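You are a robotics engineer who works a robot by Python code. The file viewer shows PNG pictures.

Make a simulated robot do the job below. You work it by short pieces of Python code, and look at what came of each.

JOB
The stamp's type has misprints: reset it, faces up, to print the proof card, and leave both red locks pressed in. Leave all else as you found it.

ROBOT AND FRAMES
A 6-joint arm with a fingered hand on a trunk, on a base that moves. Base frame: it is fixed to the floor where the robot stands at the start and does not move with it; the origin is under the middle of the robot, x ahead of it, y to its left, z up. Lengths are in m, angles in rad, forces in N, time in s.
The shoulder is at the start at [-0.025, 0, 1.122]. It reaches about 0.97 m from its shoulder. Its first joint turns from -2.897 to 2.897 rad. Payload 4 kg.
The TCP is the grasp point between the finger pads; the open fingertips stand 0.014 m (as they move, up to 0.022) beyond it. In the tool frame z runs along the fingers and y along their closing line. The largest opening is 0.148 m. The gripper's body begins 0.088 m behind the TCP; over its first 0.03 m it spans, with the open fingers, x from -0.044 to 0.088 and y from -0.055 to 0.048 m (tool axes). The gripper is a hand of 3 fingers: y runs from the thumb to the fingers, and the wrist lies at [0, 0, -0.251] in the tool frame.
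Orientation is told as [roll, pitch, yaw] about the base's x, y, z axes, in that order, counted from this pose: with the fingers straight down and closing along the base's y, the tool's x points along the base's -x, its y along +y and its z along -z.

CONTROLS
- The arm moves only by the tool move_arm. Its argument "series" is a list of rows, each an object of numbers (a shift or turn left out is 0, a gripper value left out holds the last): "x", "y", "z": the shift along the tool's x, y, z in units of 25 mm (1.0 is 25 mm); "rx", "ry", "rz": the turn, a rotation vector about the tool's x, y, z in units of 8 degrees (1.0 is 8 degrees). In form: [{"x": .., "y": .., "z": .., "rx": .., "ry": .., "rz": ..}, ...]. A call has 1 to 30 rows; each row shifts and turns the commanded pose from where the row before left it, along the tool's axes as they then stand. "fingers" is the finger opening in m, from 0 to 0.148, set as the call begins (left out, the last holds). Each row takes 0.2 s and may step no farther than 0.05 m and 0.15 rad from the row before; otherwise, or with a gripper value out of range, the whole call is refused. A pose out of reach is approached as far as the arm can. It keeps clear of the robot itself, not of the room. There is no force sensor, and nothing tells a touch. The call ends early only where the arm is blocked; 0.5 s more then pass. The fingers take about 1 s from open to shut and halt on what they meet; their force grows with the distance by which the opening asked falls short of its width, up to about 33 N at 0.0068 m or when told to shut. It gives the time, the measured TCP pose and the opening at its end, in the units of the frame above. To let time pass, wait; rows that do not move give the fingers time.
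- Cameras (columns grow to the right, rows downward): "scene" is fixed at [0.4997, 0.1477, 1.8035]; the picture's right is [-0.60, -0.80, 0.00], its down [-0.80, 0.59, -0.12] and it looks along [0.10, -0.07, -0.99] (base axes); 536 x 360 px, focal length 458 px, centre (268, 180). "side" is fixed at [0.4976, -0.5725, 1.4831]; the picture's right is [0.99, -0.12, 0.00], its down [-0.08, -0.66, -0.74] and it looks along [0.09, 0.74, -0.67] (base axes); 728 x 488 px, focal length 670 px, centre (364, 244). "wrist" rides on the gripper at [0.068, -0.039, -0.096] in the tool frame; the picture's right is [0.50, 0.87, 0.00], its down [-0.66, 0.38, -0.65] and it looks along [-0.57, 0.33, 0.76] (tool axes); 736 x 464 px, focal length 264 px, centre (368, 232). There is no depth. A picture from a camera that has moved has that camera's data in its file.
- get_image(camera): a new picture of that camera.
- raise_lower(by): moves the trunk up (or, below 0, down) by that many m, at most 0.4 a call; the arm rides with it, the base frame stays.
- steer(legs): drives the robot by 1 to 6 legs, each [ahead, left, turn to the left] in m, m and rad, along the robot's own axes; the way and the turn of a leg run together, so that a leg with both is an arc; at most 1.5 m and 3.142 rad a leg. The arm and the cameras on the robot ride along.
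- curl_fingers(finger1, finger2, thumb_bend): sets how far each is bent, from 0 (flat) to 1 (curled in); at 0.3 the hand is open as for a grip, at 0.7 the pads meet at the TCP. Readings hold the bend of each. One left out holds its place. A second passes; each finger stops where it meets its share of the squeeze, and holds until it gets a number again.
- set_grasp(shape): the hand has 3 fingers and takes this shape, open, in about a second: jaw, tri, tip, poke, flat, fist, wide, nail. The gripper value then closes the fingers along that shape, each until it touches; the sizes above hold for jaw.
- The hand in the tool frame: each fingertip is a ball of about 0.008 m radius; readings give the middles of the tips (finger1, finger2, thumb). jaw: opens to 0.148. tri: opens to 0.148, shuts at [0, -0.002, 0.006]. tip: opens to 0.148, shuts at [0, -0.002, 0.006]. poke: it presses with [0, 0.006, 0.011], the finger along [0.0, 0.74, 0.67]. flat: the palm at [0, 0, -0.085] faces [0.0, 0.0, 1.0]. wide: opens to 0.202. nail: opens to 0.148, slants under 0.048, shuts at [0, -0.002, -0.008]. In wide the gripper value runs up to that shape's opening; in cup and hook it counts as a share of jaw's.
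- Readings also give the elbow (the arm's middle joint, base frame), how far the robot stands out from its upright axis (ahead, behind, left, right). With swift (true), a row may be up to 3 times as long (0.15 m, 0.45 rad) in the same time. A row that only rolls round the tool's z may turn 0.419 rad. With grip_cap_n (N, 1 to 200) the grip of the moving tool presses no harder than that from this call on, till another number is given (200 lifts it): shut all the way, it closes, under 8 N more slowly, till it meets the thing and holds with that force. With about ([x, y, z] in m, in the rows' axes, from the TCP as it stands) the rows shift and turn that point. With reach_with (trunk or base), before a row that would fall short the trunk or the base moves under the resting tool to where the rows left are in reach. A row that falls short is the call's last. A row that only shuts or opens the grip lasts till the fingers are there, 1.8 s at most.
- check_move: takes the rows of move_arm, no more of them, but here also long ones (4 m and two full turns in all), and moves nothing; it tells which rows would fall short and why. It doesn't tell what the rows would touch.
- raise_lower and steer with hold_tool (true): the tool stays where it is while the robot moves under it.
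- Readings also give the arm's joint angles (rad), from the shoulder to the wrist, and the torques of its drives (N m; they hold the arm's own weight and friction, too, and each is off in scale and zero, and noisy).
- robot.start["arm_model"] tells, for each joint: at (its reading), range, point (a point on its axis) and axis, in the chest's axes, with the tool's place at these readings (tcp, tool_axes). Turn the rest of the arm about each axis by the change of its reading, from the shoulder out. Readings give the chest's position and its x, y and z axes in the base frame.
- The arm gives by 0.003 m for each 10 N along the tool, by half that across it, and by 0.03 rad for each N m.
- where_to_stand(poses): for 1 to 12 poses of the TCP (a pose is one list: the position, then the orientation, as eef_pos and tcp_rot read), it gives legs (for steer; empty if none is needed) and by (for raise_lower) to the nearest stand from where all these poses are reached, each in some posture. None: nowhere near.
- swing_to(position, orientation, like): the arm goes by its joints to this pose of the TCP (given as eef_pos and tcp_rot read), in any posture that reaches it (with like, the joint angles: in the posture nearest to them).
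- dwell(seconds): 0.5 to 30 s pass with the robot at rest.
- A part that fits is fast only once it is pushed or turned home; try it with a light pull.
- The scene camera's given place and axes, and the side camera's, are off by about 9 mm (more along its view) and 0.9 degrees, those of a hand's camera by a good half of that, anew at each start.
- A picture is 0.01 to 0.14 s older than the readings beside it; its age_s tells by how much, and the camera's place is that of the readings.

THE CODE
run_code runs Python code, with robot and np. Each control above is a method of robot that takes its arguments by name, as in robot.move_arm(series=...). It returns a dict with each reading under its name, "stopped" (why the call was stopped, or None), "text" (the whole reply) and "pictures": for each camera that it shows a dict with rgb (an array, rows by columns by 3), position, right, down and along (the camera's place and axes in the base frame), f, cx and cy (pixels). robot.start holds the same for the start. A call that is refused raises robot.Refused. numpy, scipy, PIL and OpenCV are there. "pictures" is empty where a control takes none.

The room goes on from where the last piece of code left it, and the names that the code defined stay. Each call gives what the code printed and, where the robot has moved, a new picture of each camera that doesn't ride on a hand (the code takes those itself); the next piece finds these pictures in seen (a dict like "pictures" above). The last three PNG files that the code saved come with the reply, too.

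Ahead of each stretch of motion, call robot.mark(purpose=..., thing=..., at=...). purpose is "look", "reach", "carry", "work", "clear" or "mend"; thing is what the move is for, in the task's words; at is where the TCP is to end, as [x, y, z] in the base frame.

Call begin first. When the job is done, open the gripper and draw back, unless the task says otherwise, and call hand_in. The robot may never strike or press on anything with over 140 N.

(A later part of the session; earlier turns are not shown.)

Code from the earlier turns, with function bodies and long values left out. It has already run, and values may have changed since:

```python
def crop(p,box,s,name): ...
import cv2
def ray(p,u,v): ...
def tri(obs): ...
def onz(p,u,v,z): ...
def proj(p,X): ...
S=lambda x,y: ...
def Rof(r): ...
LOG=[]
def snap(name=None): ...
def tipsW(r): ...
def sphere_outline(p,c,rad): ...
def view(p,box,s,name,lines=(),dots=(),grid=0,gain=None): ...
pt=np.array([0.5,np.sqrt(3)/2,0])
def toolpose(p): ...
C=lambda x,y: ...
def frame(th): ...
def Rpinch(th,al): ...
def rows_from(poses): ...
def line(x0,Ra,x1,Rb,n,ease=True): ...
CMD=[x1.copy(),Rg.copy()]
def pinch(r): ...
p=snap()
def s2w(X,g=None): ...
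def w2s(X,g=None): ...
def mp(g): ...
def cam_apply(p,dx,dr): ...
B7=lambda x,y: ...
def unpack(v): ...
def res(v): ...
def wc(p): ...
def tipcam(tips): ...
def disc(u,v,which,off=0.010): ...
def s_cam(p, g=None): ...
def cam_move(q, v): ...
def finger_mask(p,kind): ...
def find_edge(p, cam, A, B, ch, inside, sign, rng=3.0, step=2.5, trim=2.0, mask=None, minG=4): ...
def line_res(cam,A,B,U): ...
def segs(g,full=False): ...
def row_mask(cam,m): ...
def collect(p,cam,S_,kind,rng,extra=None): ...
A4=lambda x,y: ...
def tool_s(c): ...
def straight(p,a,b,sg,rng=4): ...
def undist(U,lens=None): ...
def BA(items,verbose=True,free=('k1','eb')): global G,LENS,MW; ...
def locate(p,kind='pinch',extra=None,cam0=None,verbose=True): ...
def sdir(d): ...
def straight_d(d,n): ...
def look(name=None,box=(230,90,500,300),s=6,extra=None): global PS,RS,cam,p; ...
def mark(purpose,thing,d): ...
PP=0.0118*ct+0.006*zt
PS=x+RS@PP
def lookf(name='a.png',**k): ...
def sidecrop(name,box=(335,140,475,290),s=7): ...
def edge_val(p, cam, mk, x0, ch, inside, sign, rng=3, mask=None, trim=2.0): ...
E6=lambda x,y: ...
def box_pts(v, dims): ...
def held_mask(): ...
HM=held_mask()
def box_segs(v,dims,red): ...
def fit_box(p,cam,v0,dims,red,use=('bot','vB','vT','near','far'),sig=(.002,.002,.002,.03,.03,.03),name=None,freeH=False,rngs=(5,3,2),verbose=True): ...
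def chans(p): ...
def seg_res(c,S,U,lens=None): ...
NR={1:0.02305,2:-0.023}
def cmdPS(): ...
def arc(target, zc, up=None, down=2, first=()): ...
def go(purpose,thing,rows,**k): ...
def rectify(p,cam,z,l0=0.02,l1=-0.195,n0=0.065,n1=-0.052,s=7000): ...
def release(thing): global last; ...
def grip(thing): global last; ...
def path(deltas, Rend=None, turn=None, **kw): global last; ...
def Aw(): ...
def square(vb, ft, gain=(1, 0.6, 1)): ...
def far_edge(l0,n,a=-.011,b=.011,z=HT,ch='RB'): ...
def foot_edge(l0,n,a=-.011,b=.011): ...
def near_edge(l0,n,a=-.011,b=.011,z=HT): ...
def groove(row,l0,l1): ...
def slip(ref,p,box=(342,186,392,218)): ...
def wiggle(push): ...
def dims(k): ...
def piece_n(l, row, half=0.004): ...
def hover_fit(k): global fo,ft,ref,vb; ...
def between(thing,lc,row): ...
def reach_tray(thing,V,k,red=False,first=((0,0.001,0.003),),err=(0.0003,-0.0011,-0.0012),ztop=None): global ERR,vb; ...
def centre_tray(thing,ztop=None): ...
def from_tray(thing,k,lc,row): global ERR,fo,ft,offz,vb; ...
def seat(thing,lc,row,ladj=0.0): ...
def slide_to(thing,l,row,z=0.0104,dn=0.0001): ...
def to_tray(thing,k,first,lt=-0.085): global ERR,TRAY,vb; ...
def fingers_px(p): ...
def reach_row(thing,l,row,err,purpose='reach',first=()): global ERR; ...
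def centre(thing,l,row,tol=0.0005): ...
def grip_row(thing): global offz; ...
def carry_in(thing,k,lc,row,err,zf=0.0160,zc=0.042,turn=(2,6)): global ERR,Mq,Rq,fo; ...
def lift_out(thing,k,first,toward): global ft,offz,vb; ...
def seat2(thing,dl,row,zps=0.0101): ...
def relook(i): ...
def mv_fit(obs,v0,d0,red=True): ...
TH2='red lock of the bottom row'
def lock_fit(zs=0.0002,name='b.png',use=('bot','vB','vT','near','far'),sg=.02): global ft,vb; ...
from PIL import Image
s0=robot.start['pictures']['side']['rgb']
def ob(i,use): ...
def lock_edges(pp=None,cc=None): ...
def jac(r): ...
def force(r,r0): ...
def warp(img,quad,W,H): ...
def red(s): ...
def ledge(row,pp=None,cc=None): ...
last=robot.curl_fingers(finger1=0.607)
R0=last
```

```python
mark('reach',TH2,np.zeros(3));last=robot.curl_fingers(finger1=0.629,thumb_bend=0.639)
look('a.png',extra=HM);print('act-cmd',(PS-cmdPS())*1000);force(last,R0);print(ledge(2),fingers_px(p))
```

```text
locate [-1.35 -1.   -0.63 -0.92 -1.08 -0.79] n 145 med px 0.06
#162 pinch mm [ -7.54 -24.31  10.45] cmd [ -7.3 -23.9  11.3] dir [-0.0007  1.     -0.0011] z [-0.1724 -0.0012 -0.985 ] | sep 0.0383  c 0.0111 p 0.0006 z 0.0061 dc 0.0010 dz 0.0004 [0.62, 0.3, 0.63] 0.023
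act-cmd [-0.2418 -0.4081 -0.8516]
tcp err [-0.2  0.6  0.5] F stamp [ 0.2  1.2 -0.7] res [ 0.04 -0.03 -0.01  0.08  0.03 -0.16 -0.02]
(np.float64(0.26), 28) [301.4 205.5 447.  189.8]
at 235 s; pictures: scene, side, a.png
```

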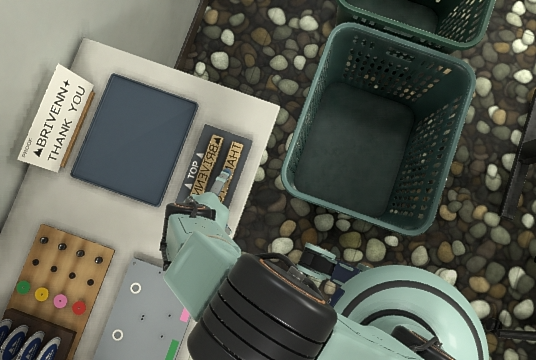

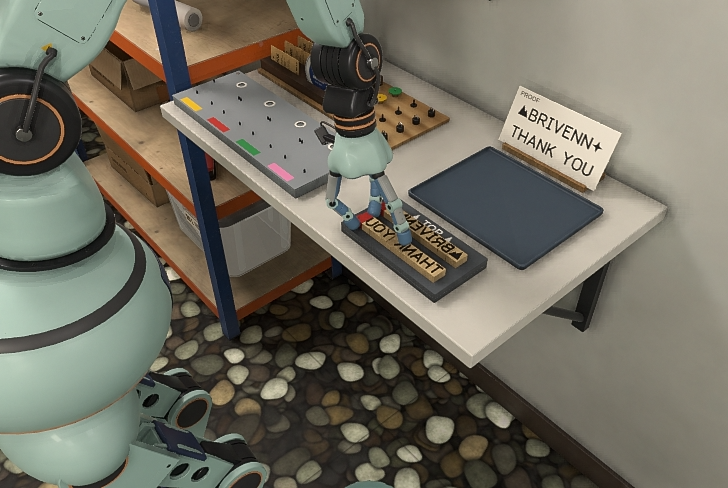

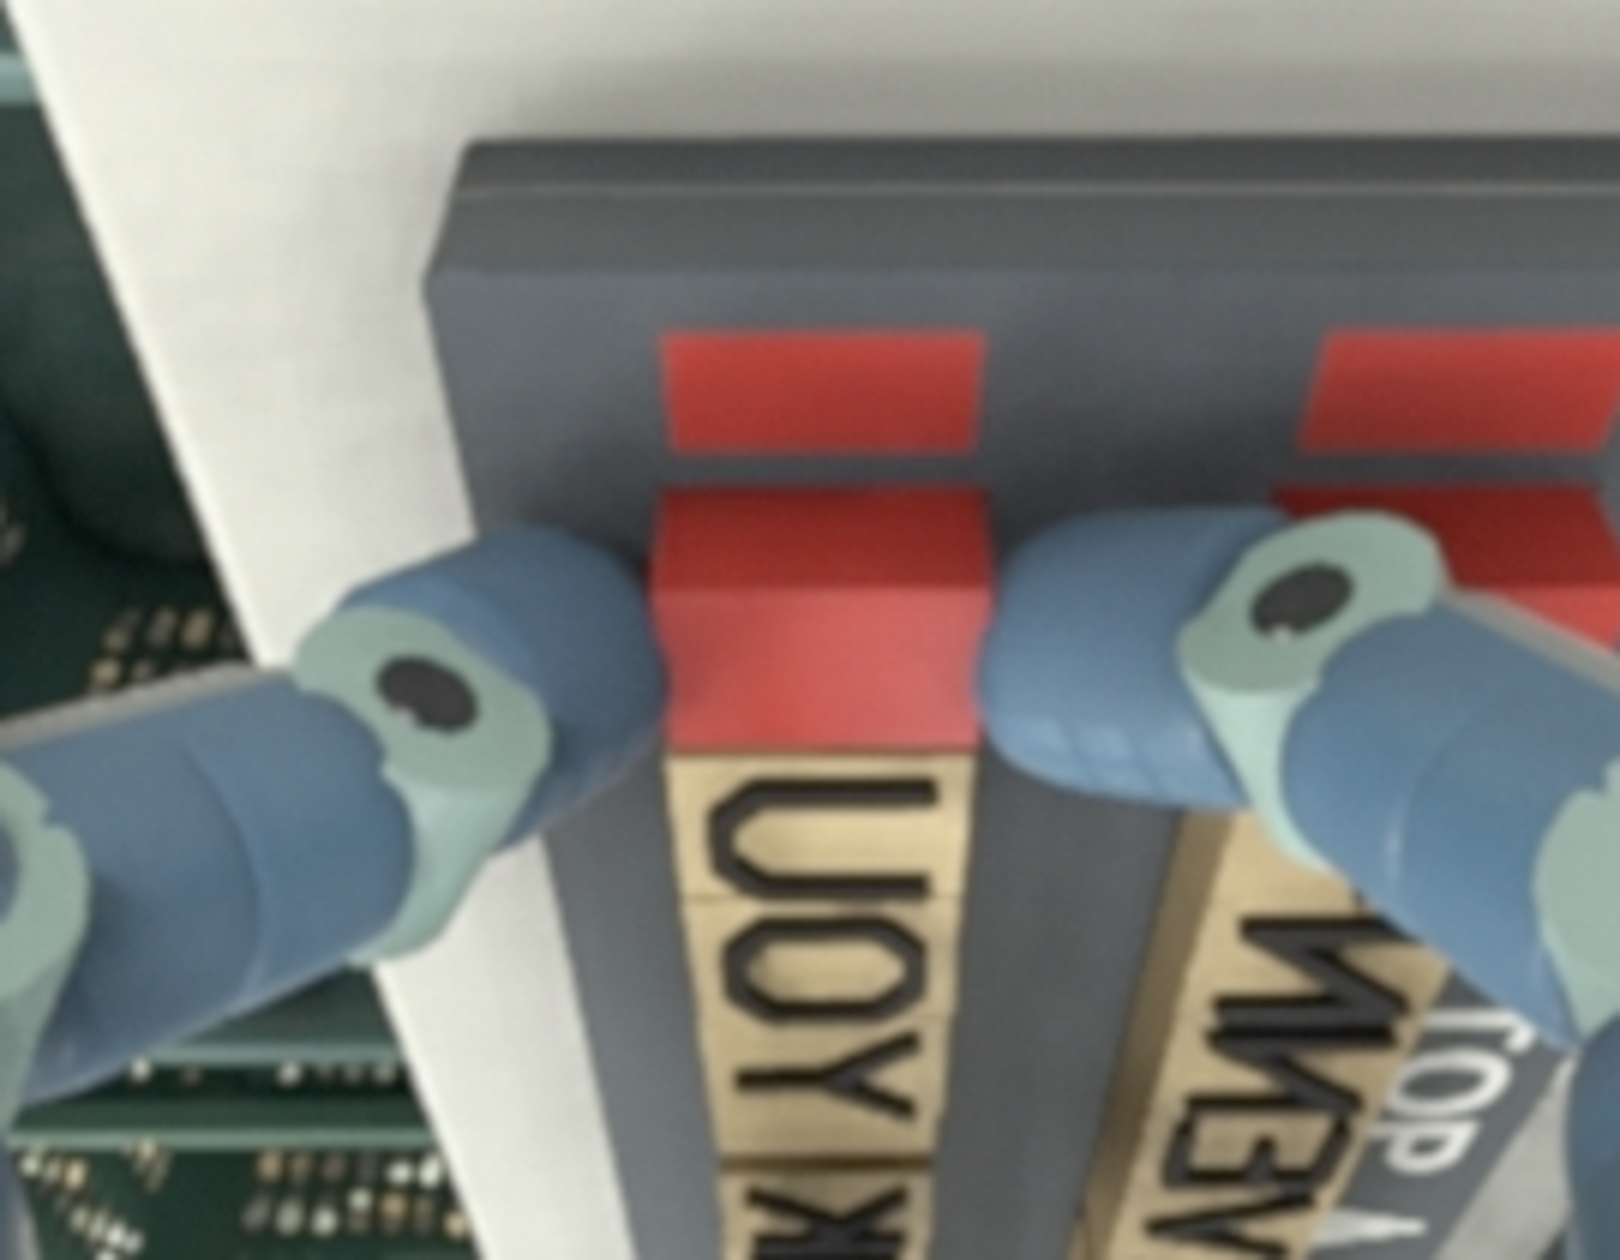

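```python
R1=last
go('work',TH2,[np.array([0,-0.0004,0.0009])])
look('a.png',extra=HM);print('act-cmd',(PS-cmdPS())*1000);force(last,R1);print(ledge(2),fingers_px(p))
```

```text
locate [-0.5  -0.24 -0.22 -0.12 -1.4  -0.14] n 150 med px 0.04
#163 pinch mm [ -7.42 -24.5   11.39] cmd [ -7.3 -24.3  12.2] dir [-0.0006  1.     -0.0014] z [-0.1728 -0.0014 -0.985 ] | sep 0.0388  c 0.0109 p 0.0008 z 0.0070 dc 0.0007 dz 0.0022 [0.61, 0.3, 0.63] 0.0231
act-cmd [-0.1206 -0.2032 -0.8126]
tcp err [-0.7  0.6 -0.2] F stamp [ 0.6 -1.2  0.8] res [-0.05  0.03  0.05 -0.08 -0.04  0.17  0.03]
(np.float64(0.28), 28) [302.1 206.6 444.1 189.8]
at 236 s; pictures: scene, side, a.png
```

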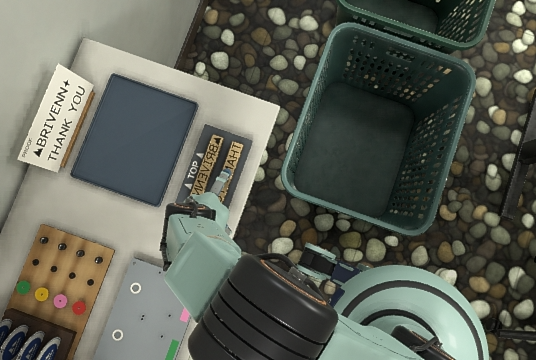

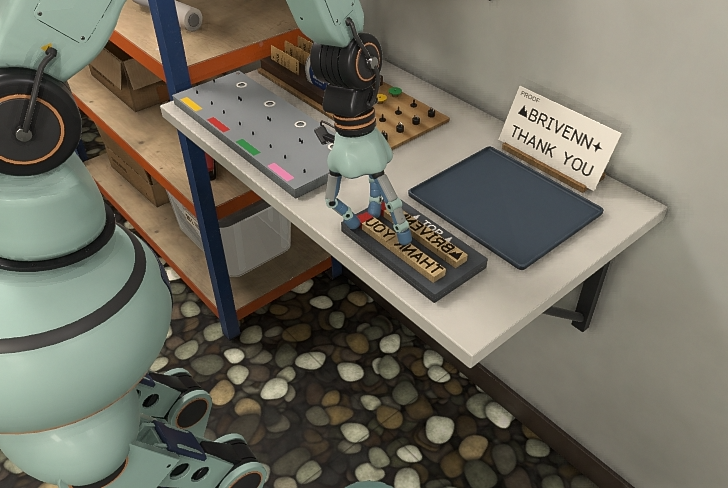

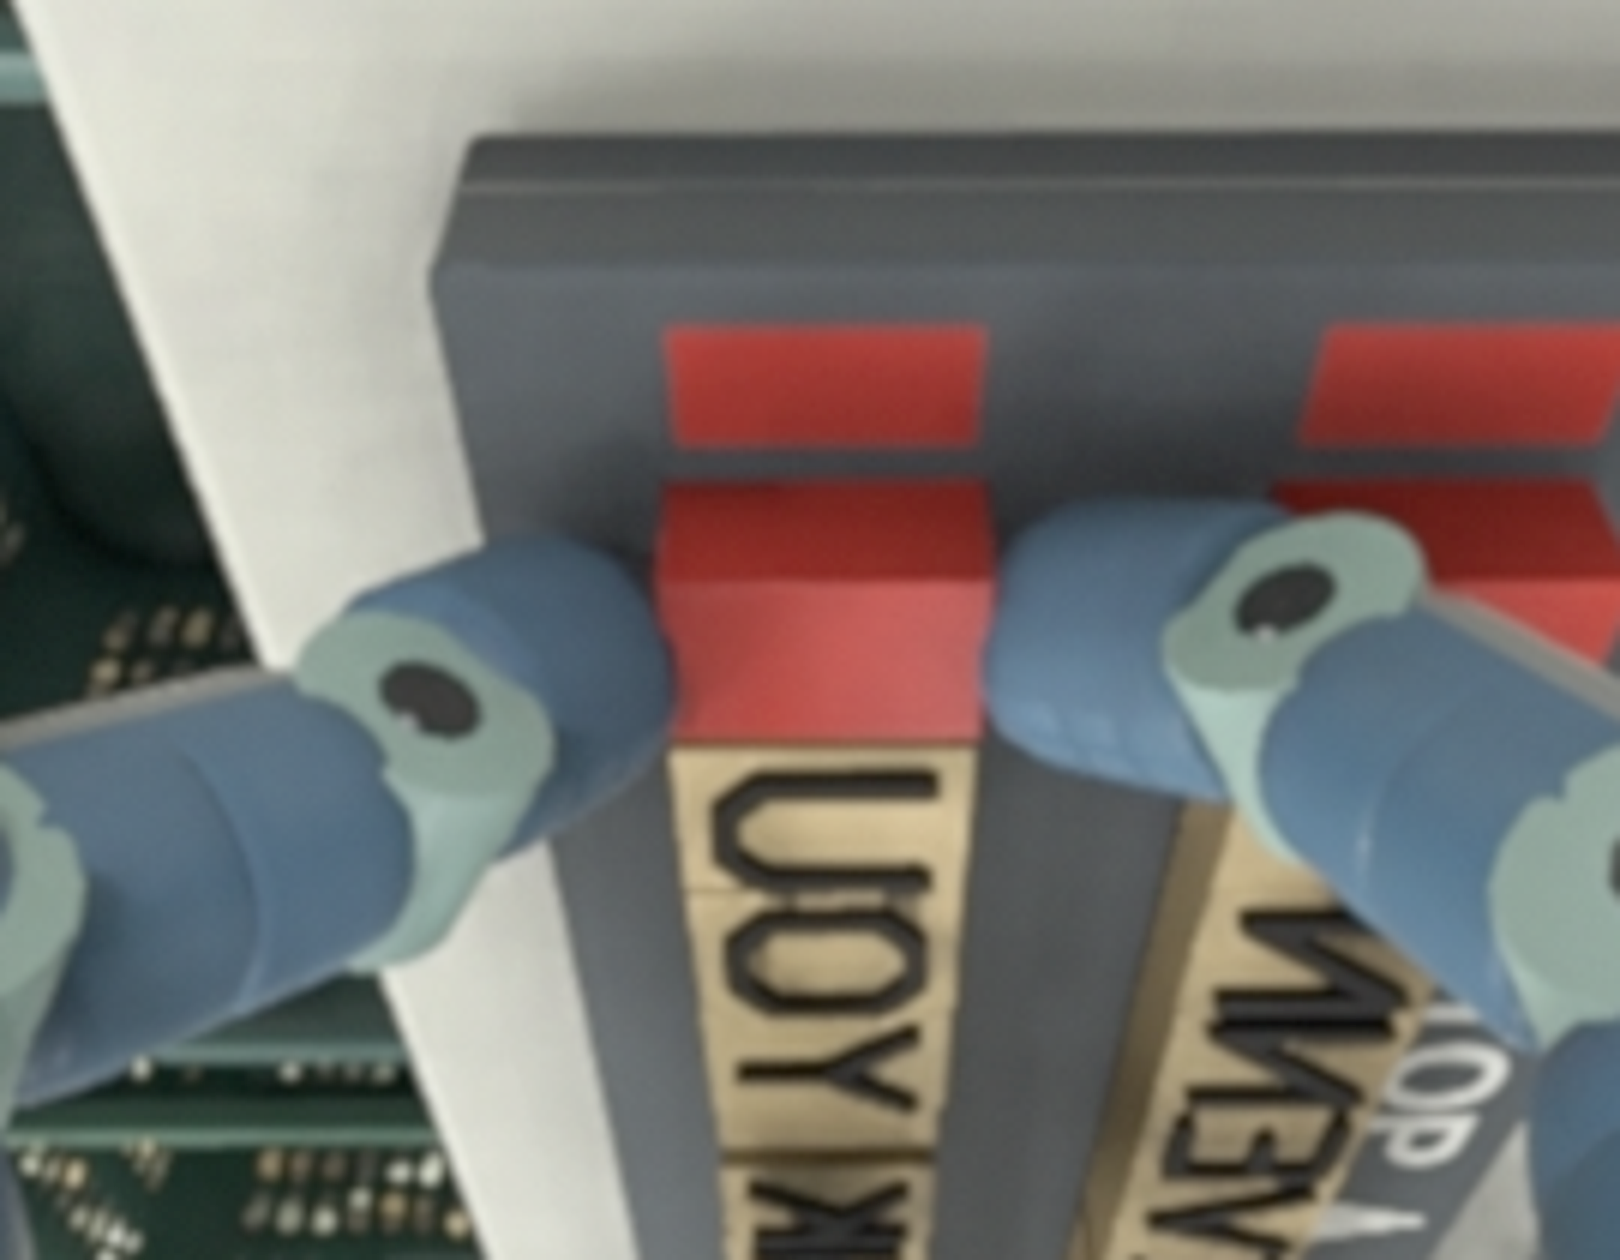

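```python
go('work',TH2,[np.array([0,-0.0001,0.0010])])
look('a.png',extra=HM);print('act-cmd',(PS-cmdPS())*1000);force(last,R1);print(ledge(2),fingers_px(p))
```

```text
locate [-1.69 -0.35  0.23 -0.77 -0.32  0.05] n 154 med px 0.05
#164 pinch mm [ -7.47 -24.54  12.16] cmd [ -7.3 -24.4  13.2] dir [-0.0004  1.     -0.0012] z [-0.173  -0.0013 -0.9849] | sep 0.0374  c 0.0106 p 0.0016 z 0.0070 dc 0.0013 dz 0.0022 [0.61, 0.3, 0.63] 0.0231
act-cmd [-0.1675 -0.1408 -1.0437]
tcp err [ 1.2  0.8 -0.3] F stamp [ 0.4 -1.1  0.1] res [-0.04  0.04  0.07 -0.09 -0.    0.18  0.  ]
(np.float64(0.13), 28) [302.2 206.7 444.2 189.6]
at 236 s; pictures: scene, side, a.png
```

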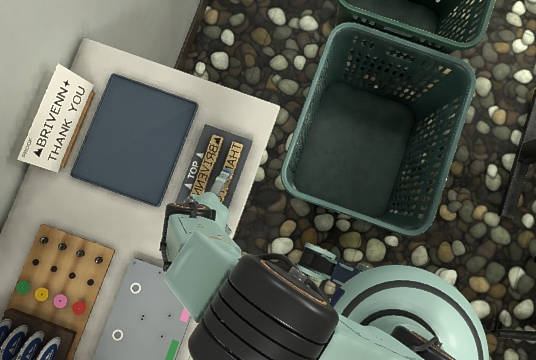

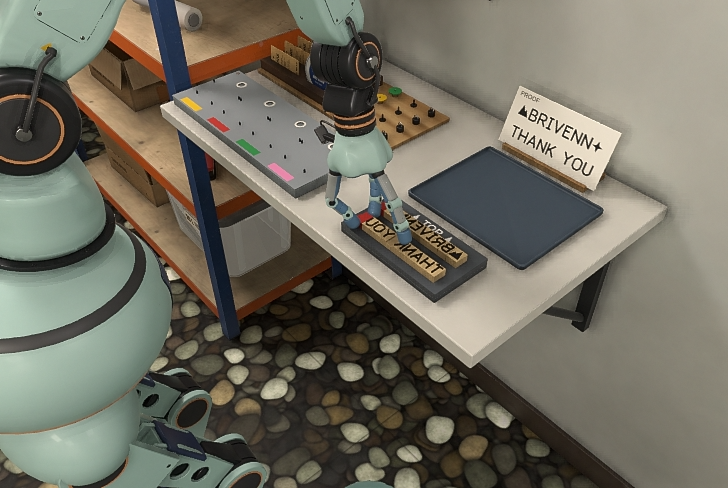

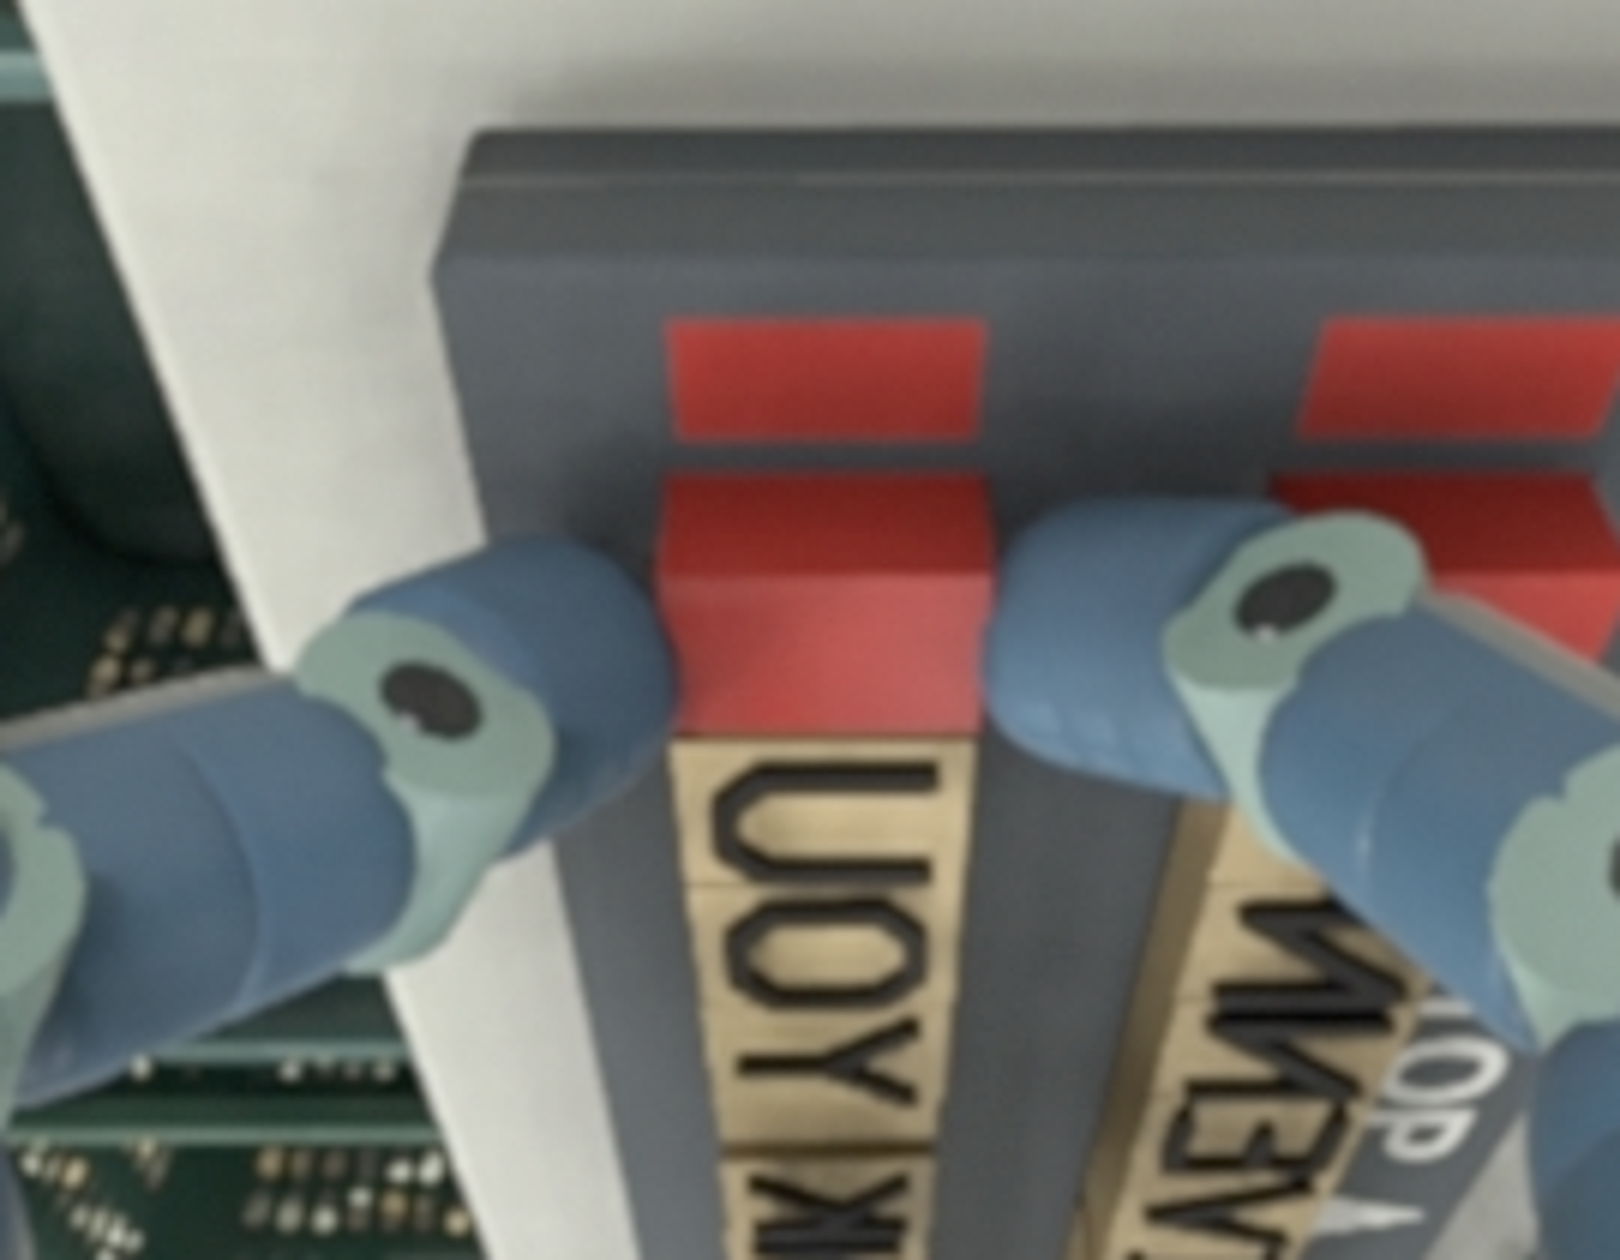

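```python
def nedges(row,pp=None,cc=None):
    # the two upright edges of the lock's near face, as n at the height of its top
    pp=p if pp is None else pp;cc=cam if cc is None else cc;n=NR[row];out=[]
    for s in (-1,1):
        out.append(edge_val(pp,cc,lambda x:((0.0001,x,0.003),(0.0001,x,0.0105)),n+s*0.012,'RG',(0.0001,n,0.007),1,trim=0.3)[0])
    return out
R2=last
go('work',TH2,[np.array([0,-0.0012,0.0])])
look('a.png',extra=HM);print('act-cmd',(PS-cmdPS())*1000);force(last,R2);print(ledge(2),fingers_px(p))
for i in (14,141,159,160,161,162,163,164,len(LOG)-1): print(i,np.round(nedges(2,LOG[i]['pic'],LOG[i]['cam']),2))
```

```text
locate [ 0.55  0.45 -0.26  0.89 -0.62 -1.91] n 148 med px 0.06
#165 pinch mm [ -6.88 -25.55  12.06] cmd [ -7.3 -25.6  13.2] dir [-0.0008  1.     -0.0007] z [-0.1729 -0.0008 -0.9849] | sep 0.0397  c 0.0113 p 0.0016 z 0.0057 dc 0.0012 dz 0.0000 [0.61, 0.3, 0.63] 0.0244
act-cmd [ 0.4154  0.0537 -1.1371]
tcp err [-0.6  0.2 -0.4] F stamp [-0.6  1.2 -0. ] res [ 0.03 -0.02 -0.12  0.06 -0.   -0.11  0.03]
(np.float64(0.22), 28) [301.5 205.6 448.9 190.5]
14 [-34.91 -11.19]
141 [-35.26 -11.61]
159 [-34.97 -11.18]
160 [-34.91 -11.19]
161 [-34.98 -11.22]
162 [-35.07 -11.16]
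163 [-35.01 -11.08]
164 [-35.02 -11.15]
165 [-34.95 -11.2 ]
at 237 s; pictures: scene, side, a.png
```

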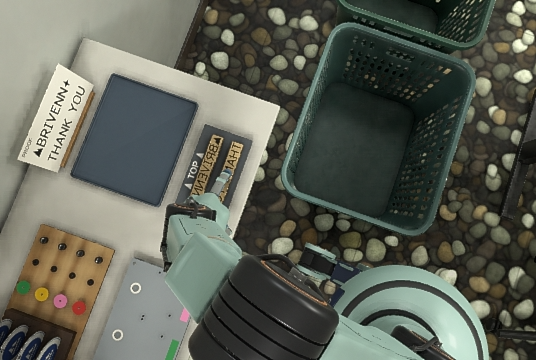

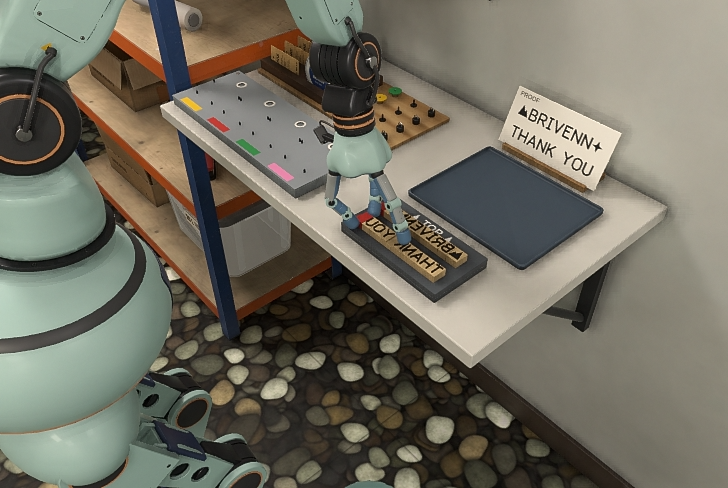

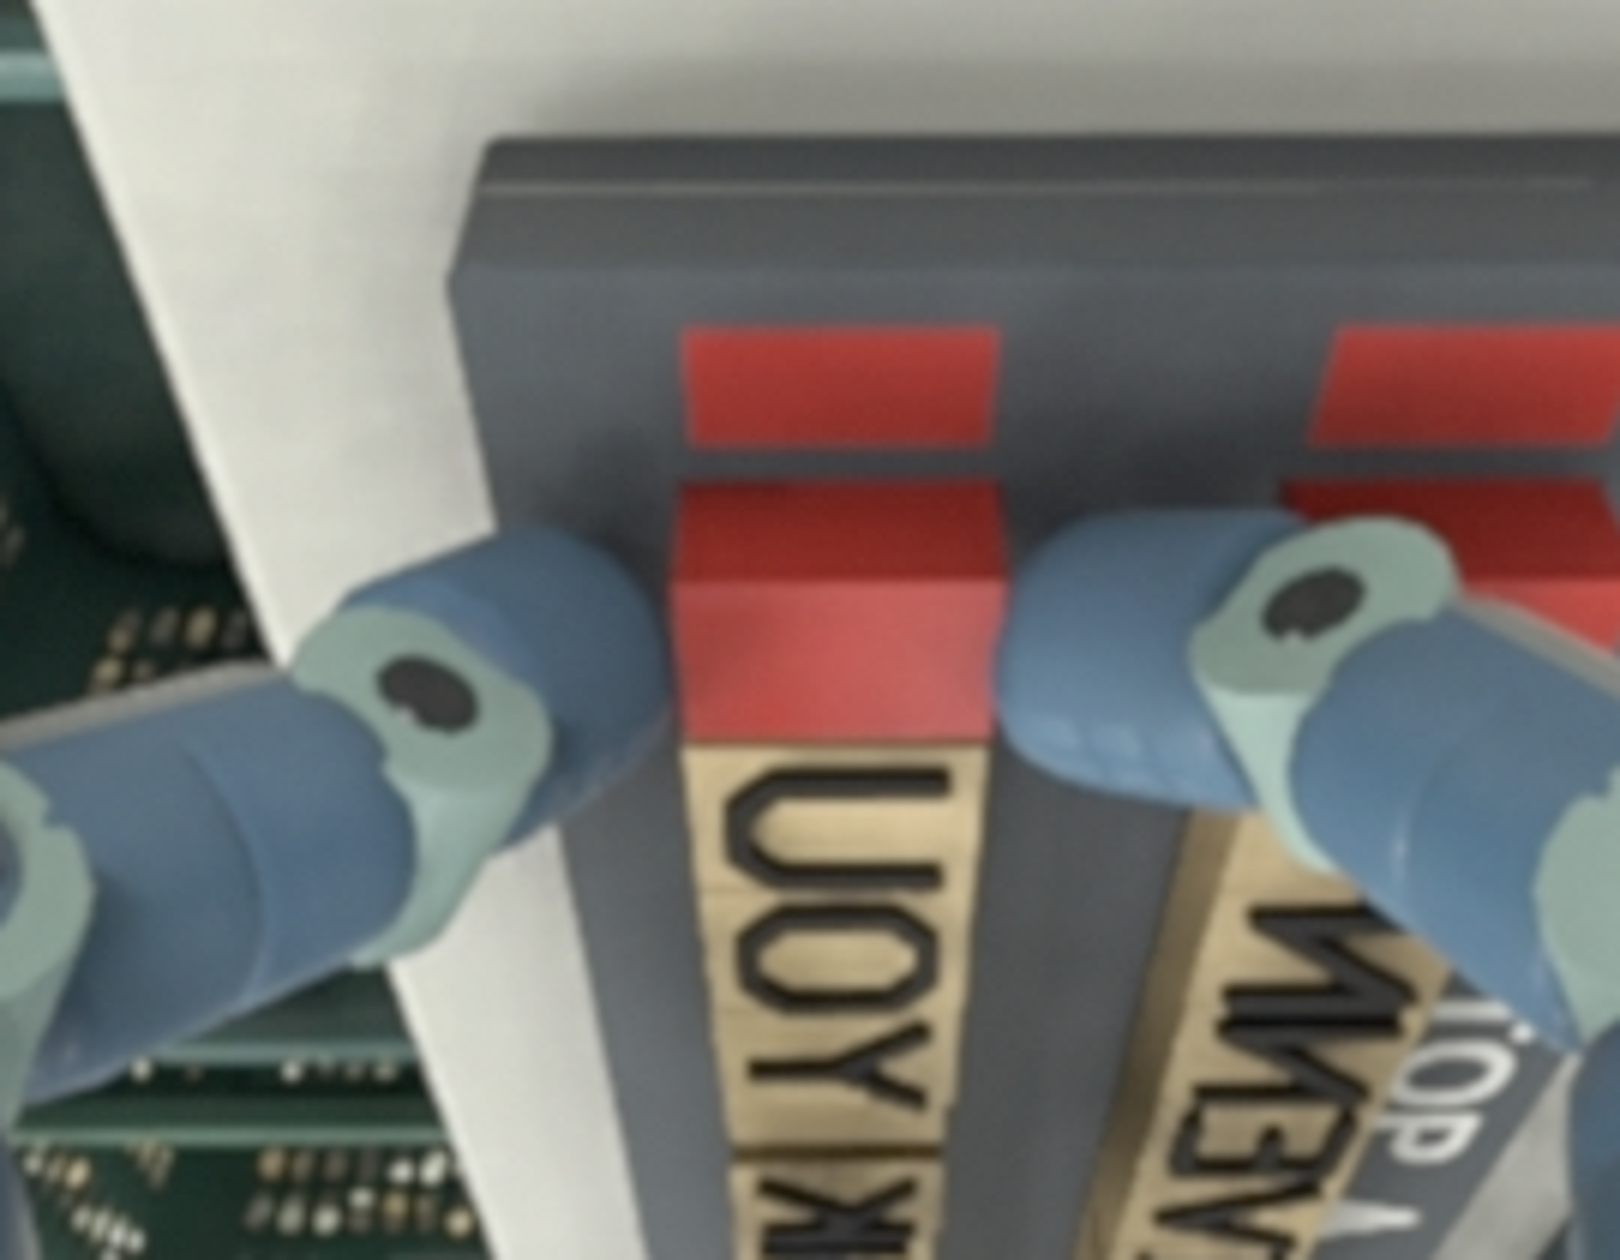

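```python
release(TH2)
D1=np.array([0,0,0.045]);D2=np.array([0.0,-0.035,0.115])
robot.mark(purpose='clear',thing='stamp',at=[float(v) for v in CMD[0]+sdir(D1+D2)])
path([np.array([0,0,0.005]),np.array([0,0,0.016]),np.array([0,0,0.031]),D1])
look('a.png',extra=HM);print(ledge(1),ledge(2),nedges(1),nedges(2))
path([np.r_[D2[:2]*a,D2[2]*b] for a,b in [(0.05,0.18),(0.25,0.45),(0.6,0.72),(0.9,0.92),(1,1)]],fingers=0.148)
print(last['eef_pos'],last['gripper_width'],last['bend'],last['stopped'])
```

```text
locate [ 0.14  0.53  0.13  0.34 -1.46 -1.51] n 174 med px 0.05
#166 pinch mm [ -6.11 -26.05  58.46] cmd [ -7.3 -25.6  58.2] dir [-0.0003  1.     -0.0018] z [-0.173  -0.0018 -0.9849] | sep 0.0463  c 0.0132 p -0.0001 z 0.0059 dc 0.0008 dz 0.0000 [0.6, 0.3, 0.61] 0.0308
(np.float64(0.08), 22) (np.float64(0.05), 22) [np.float64(10.08), np.float64(34.72)] [np.float64(-34.74), np.float64(-11.31)]
[0.5672, 0.1978, 0.9989] 0.1475 [0.3, 0.3, 0.3] None
at 241 s; pictures: scene, side, a.png
```

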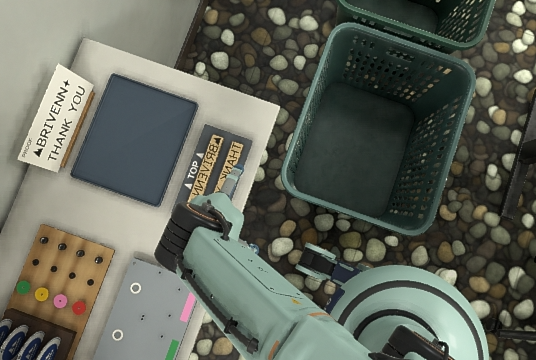

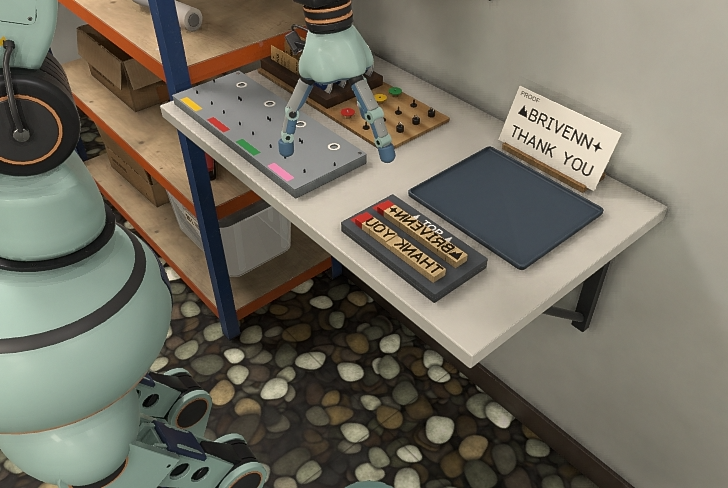

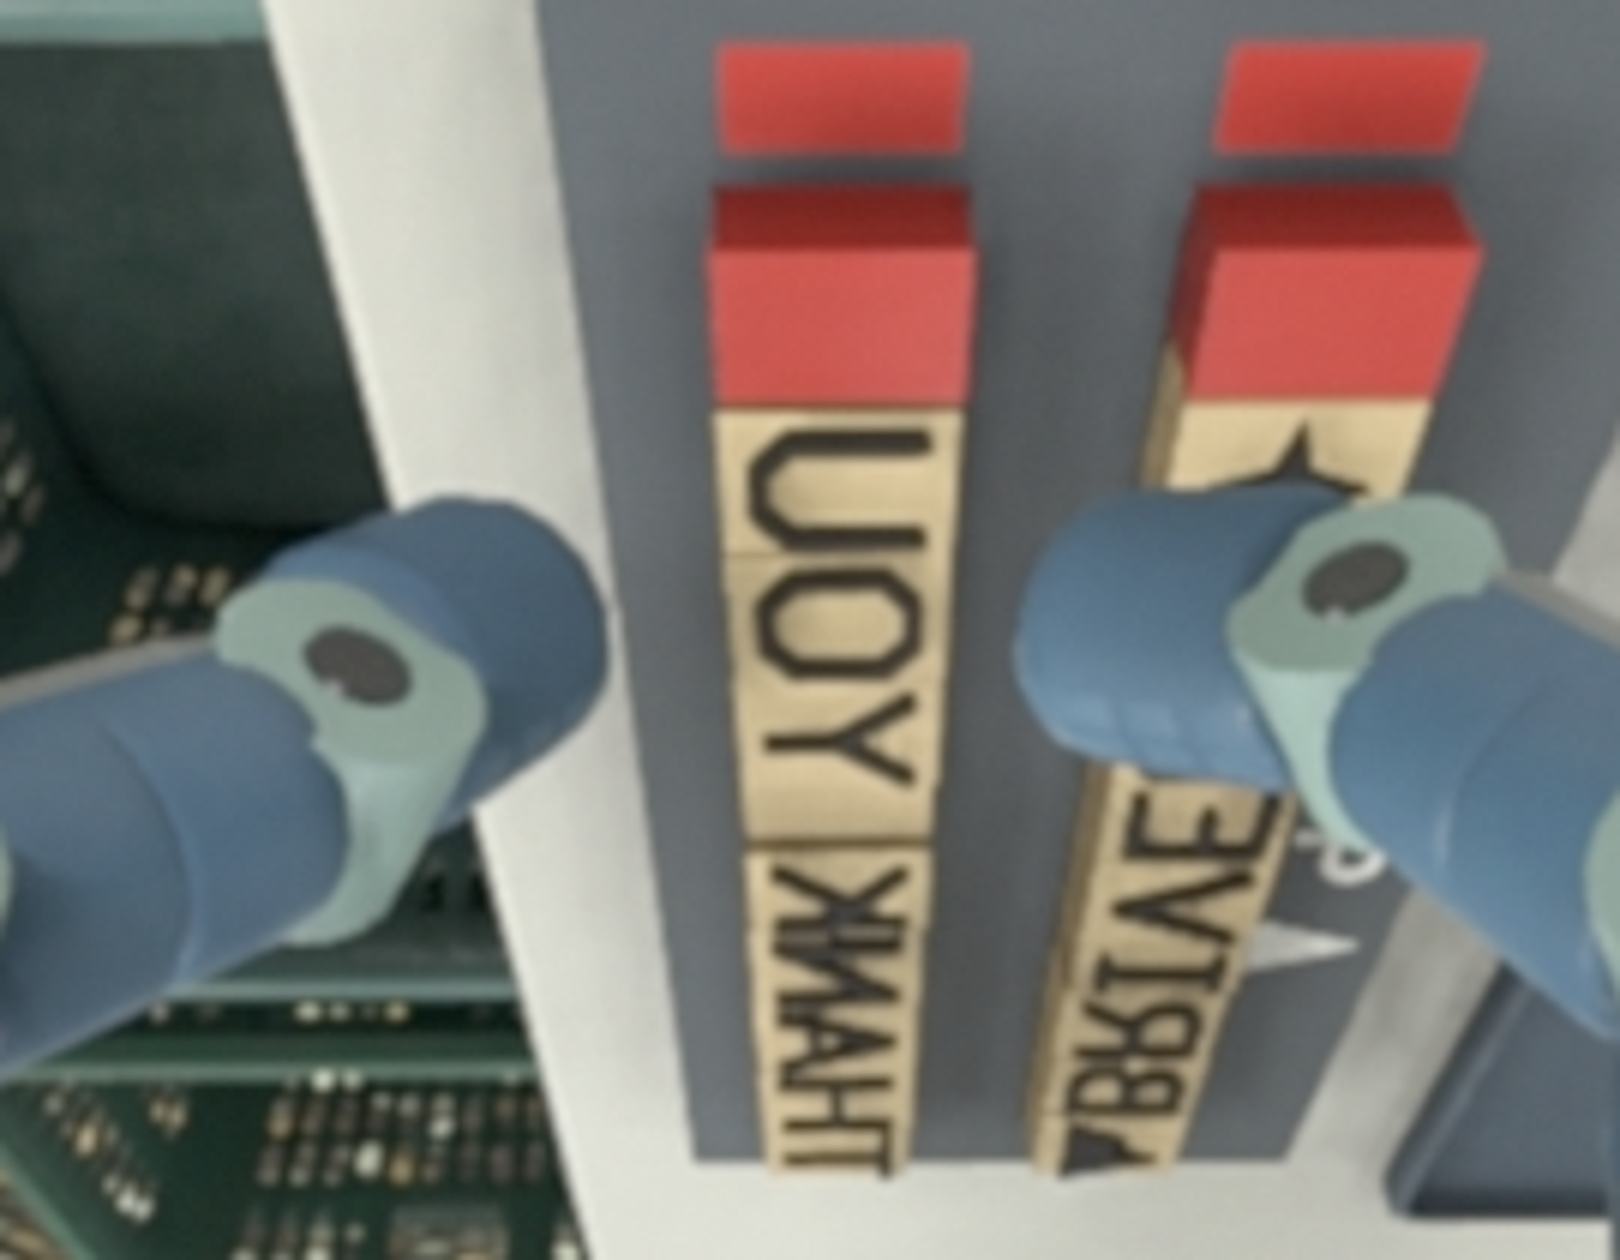

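```python
sp=np.mean([robot.get_image(camera='side')['pictures']['side']['rgb'].astype(float) for _ in range(4)],0).astype(np.uint8)
for nm,(x0,y0,x1,y1) in dict(lock2=(350,209,369,222),lock1=(372,198,391,210)).items():
    a,b=red(s0)[y0:y1,x0:x1].astype(np.float32),red(sp)[y0:y1,x0:x1].astype(np.float32)
    w=np.eye(2,3,dtype=np.float32);cc,w=cv2.findTransformECC(a,b,w,cv2.MOTION_TRANSLATION,(3,100,1e-6),None,1);print(nm,'shift px',w[:,2].round(2),round(cc,3))
sc0=robot.start['pictures']['scene']['rgb'];sc1=robot.get_image(camera='scene')['pictures']['scene']['rgb']
o=Image.new('RGB',(1456,488+490))
o.paste(Image.fromarray(s0),(0,0));o.paste(Image.fromarray(sp),(728,0))
o.paste(Image.fromarray(sc0).resize((728,489)),(0,489));o.paste(Image.fromarray(sc1).resize((728,489)),(728,489));o.save('cmp.png')
st=warp(sp,[[487,256.5],[393,192],[341,219],[434,291]],1400,620)
o=np.full((1270,1400,3),255,np.uint8);o[:640,:1200]=warp(sp,[[520,85.5],[621.5,132.5],[595,189.5],[497.5,139]],1200,640);o[650:,:]=st
Image.fromarray(o).save('proof.png')
```

```text
lock2 shift px [-0.13  0.11] 0.965
lock1 shift px [-0.08  0.01] 0.97
at 241 s; pictures: cmp.png, proof.png
```

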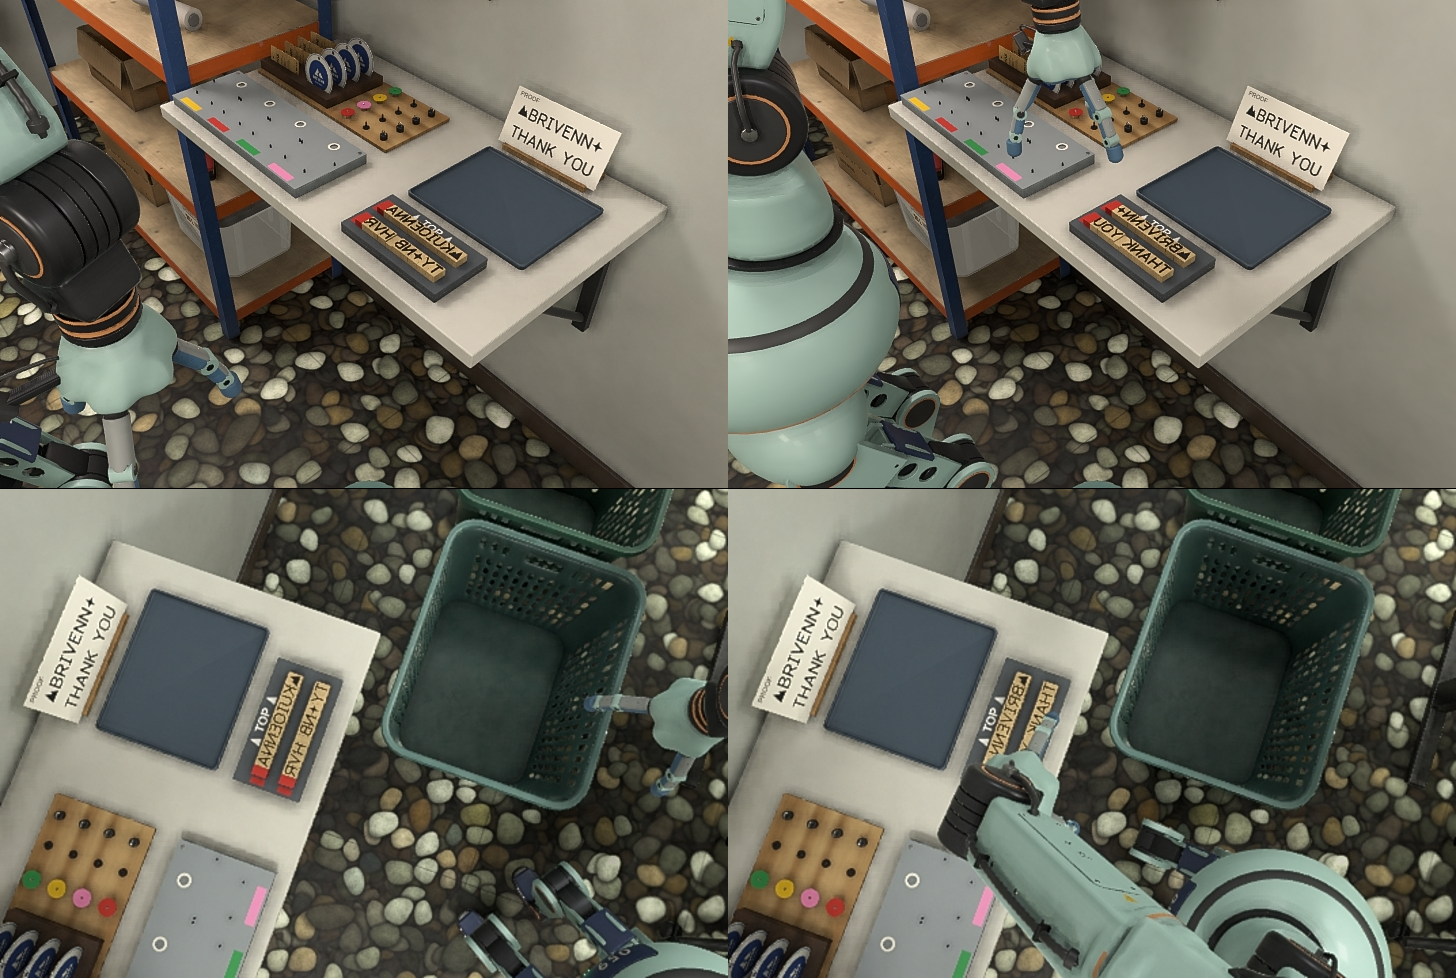

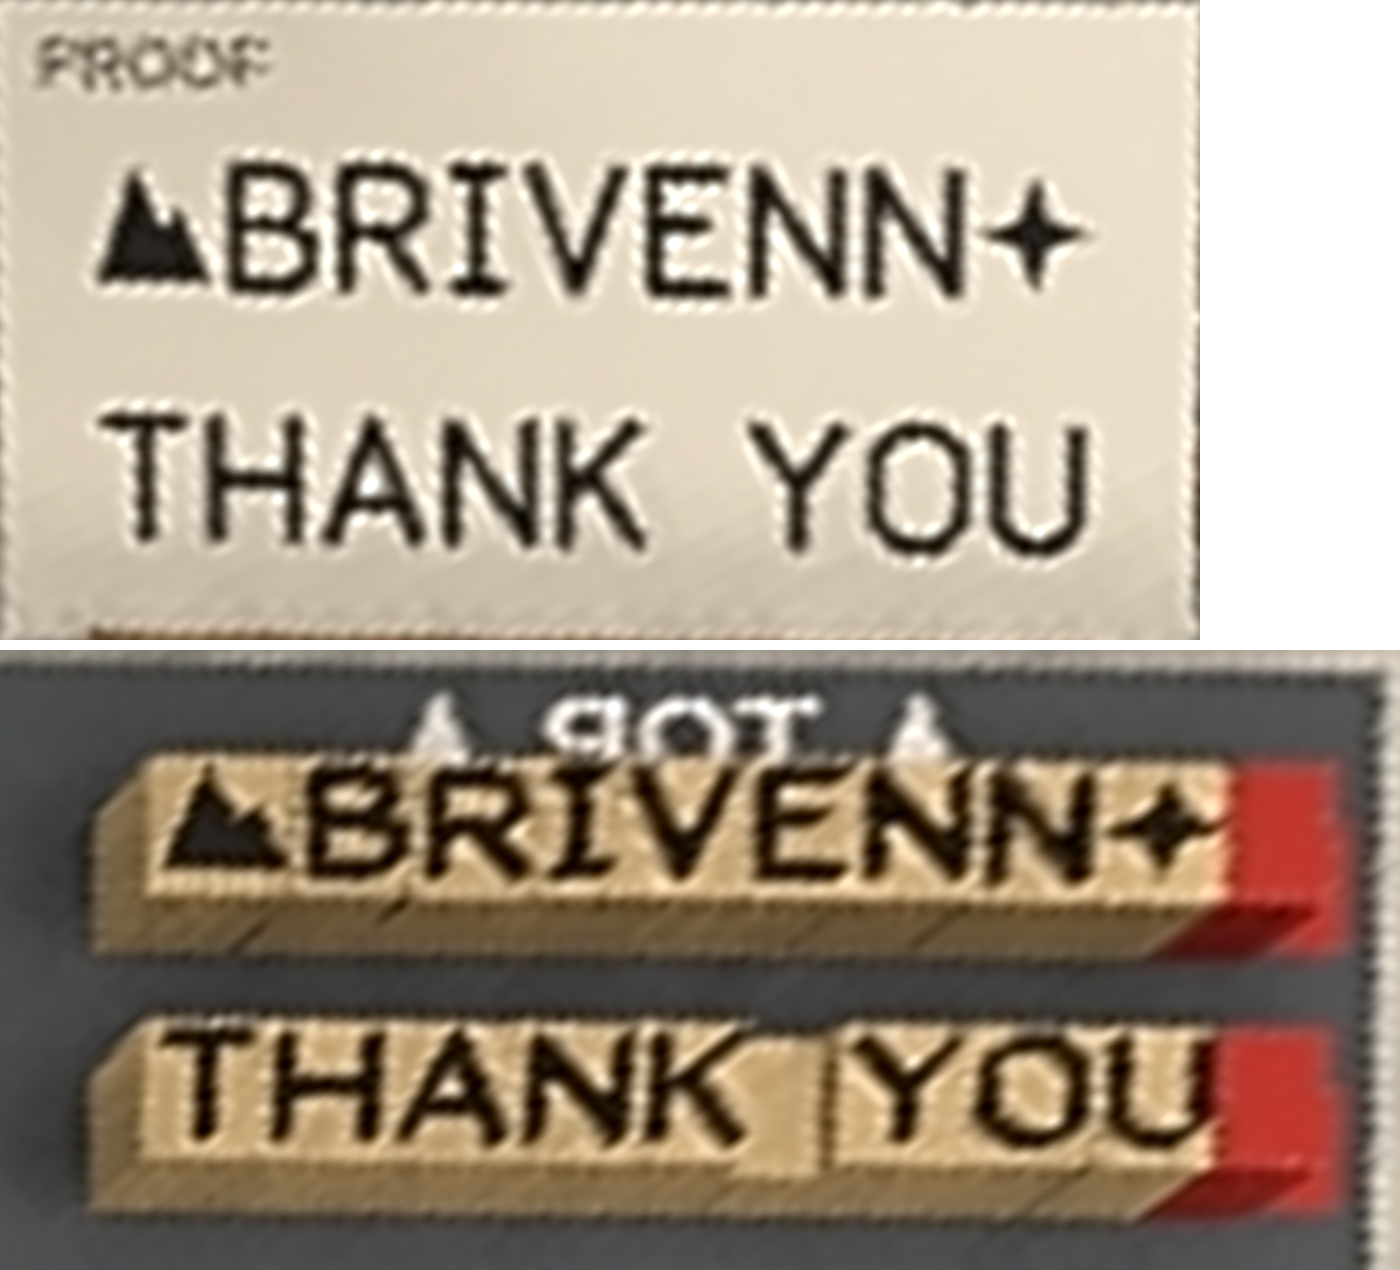

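Request:
hand_in()

```text
Handed in.
```

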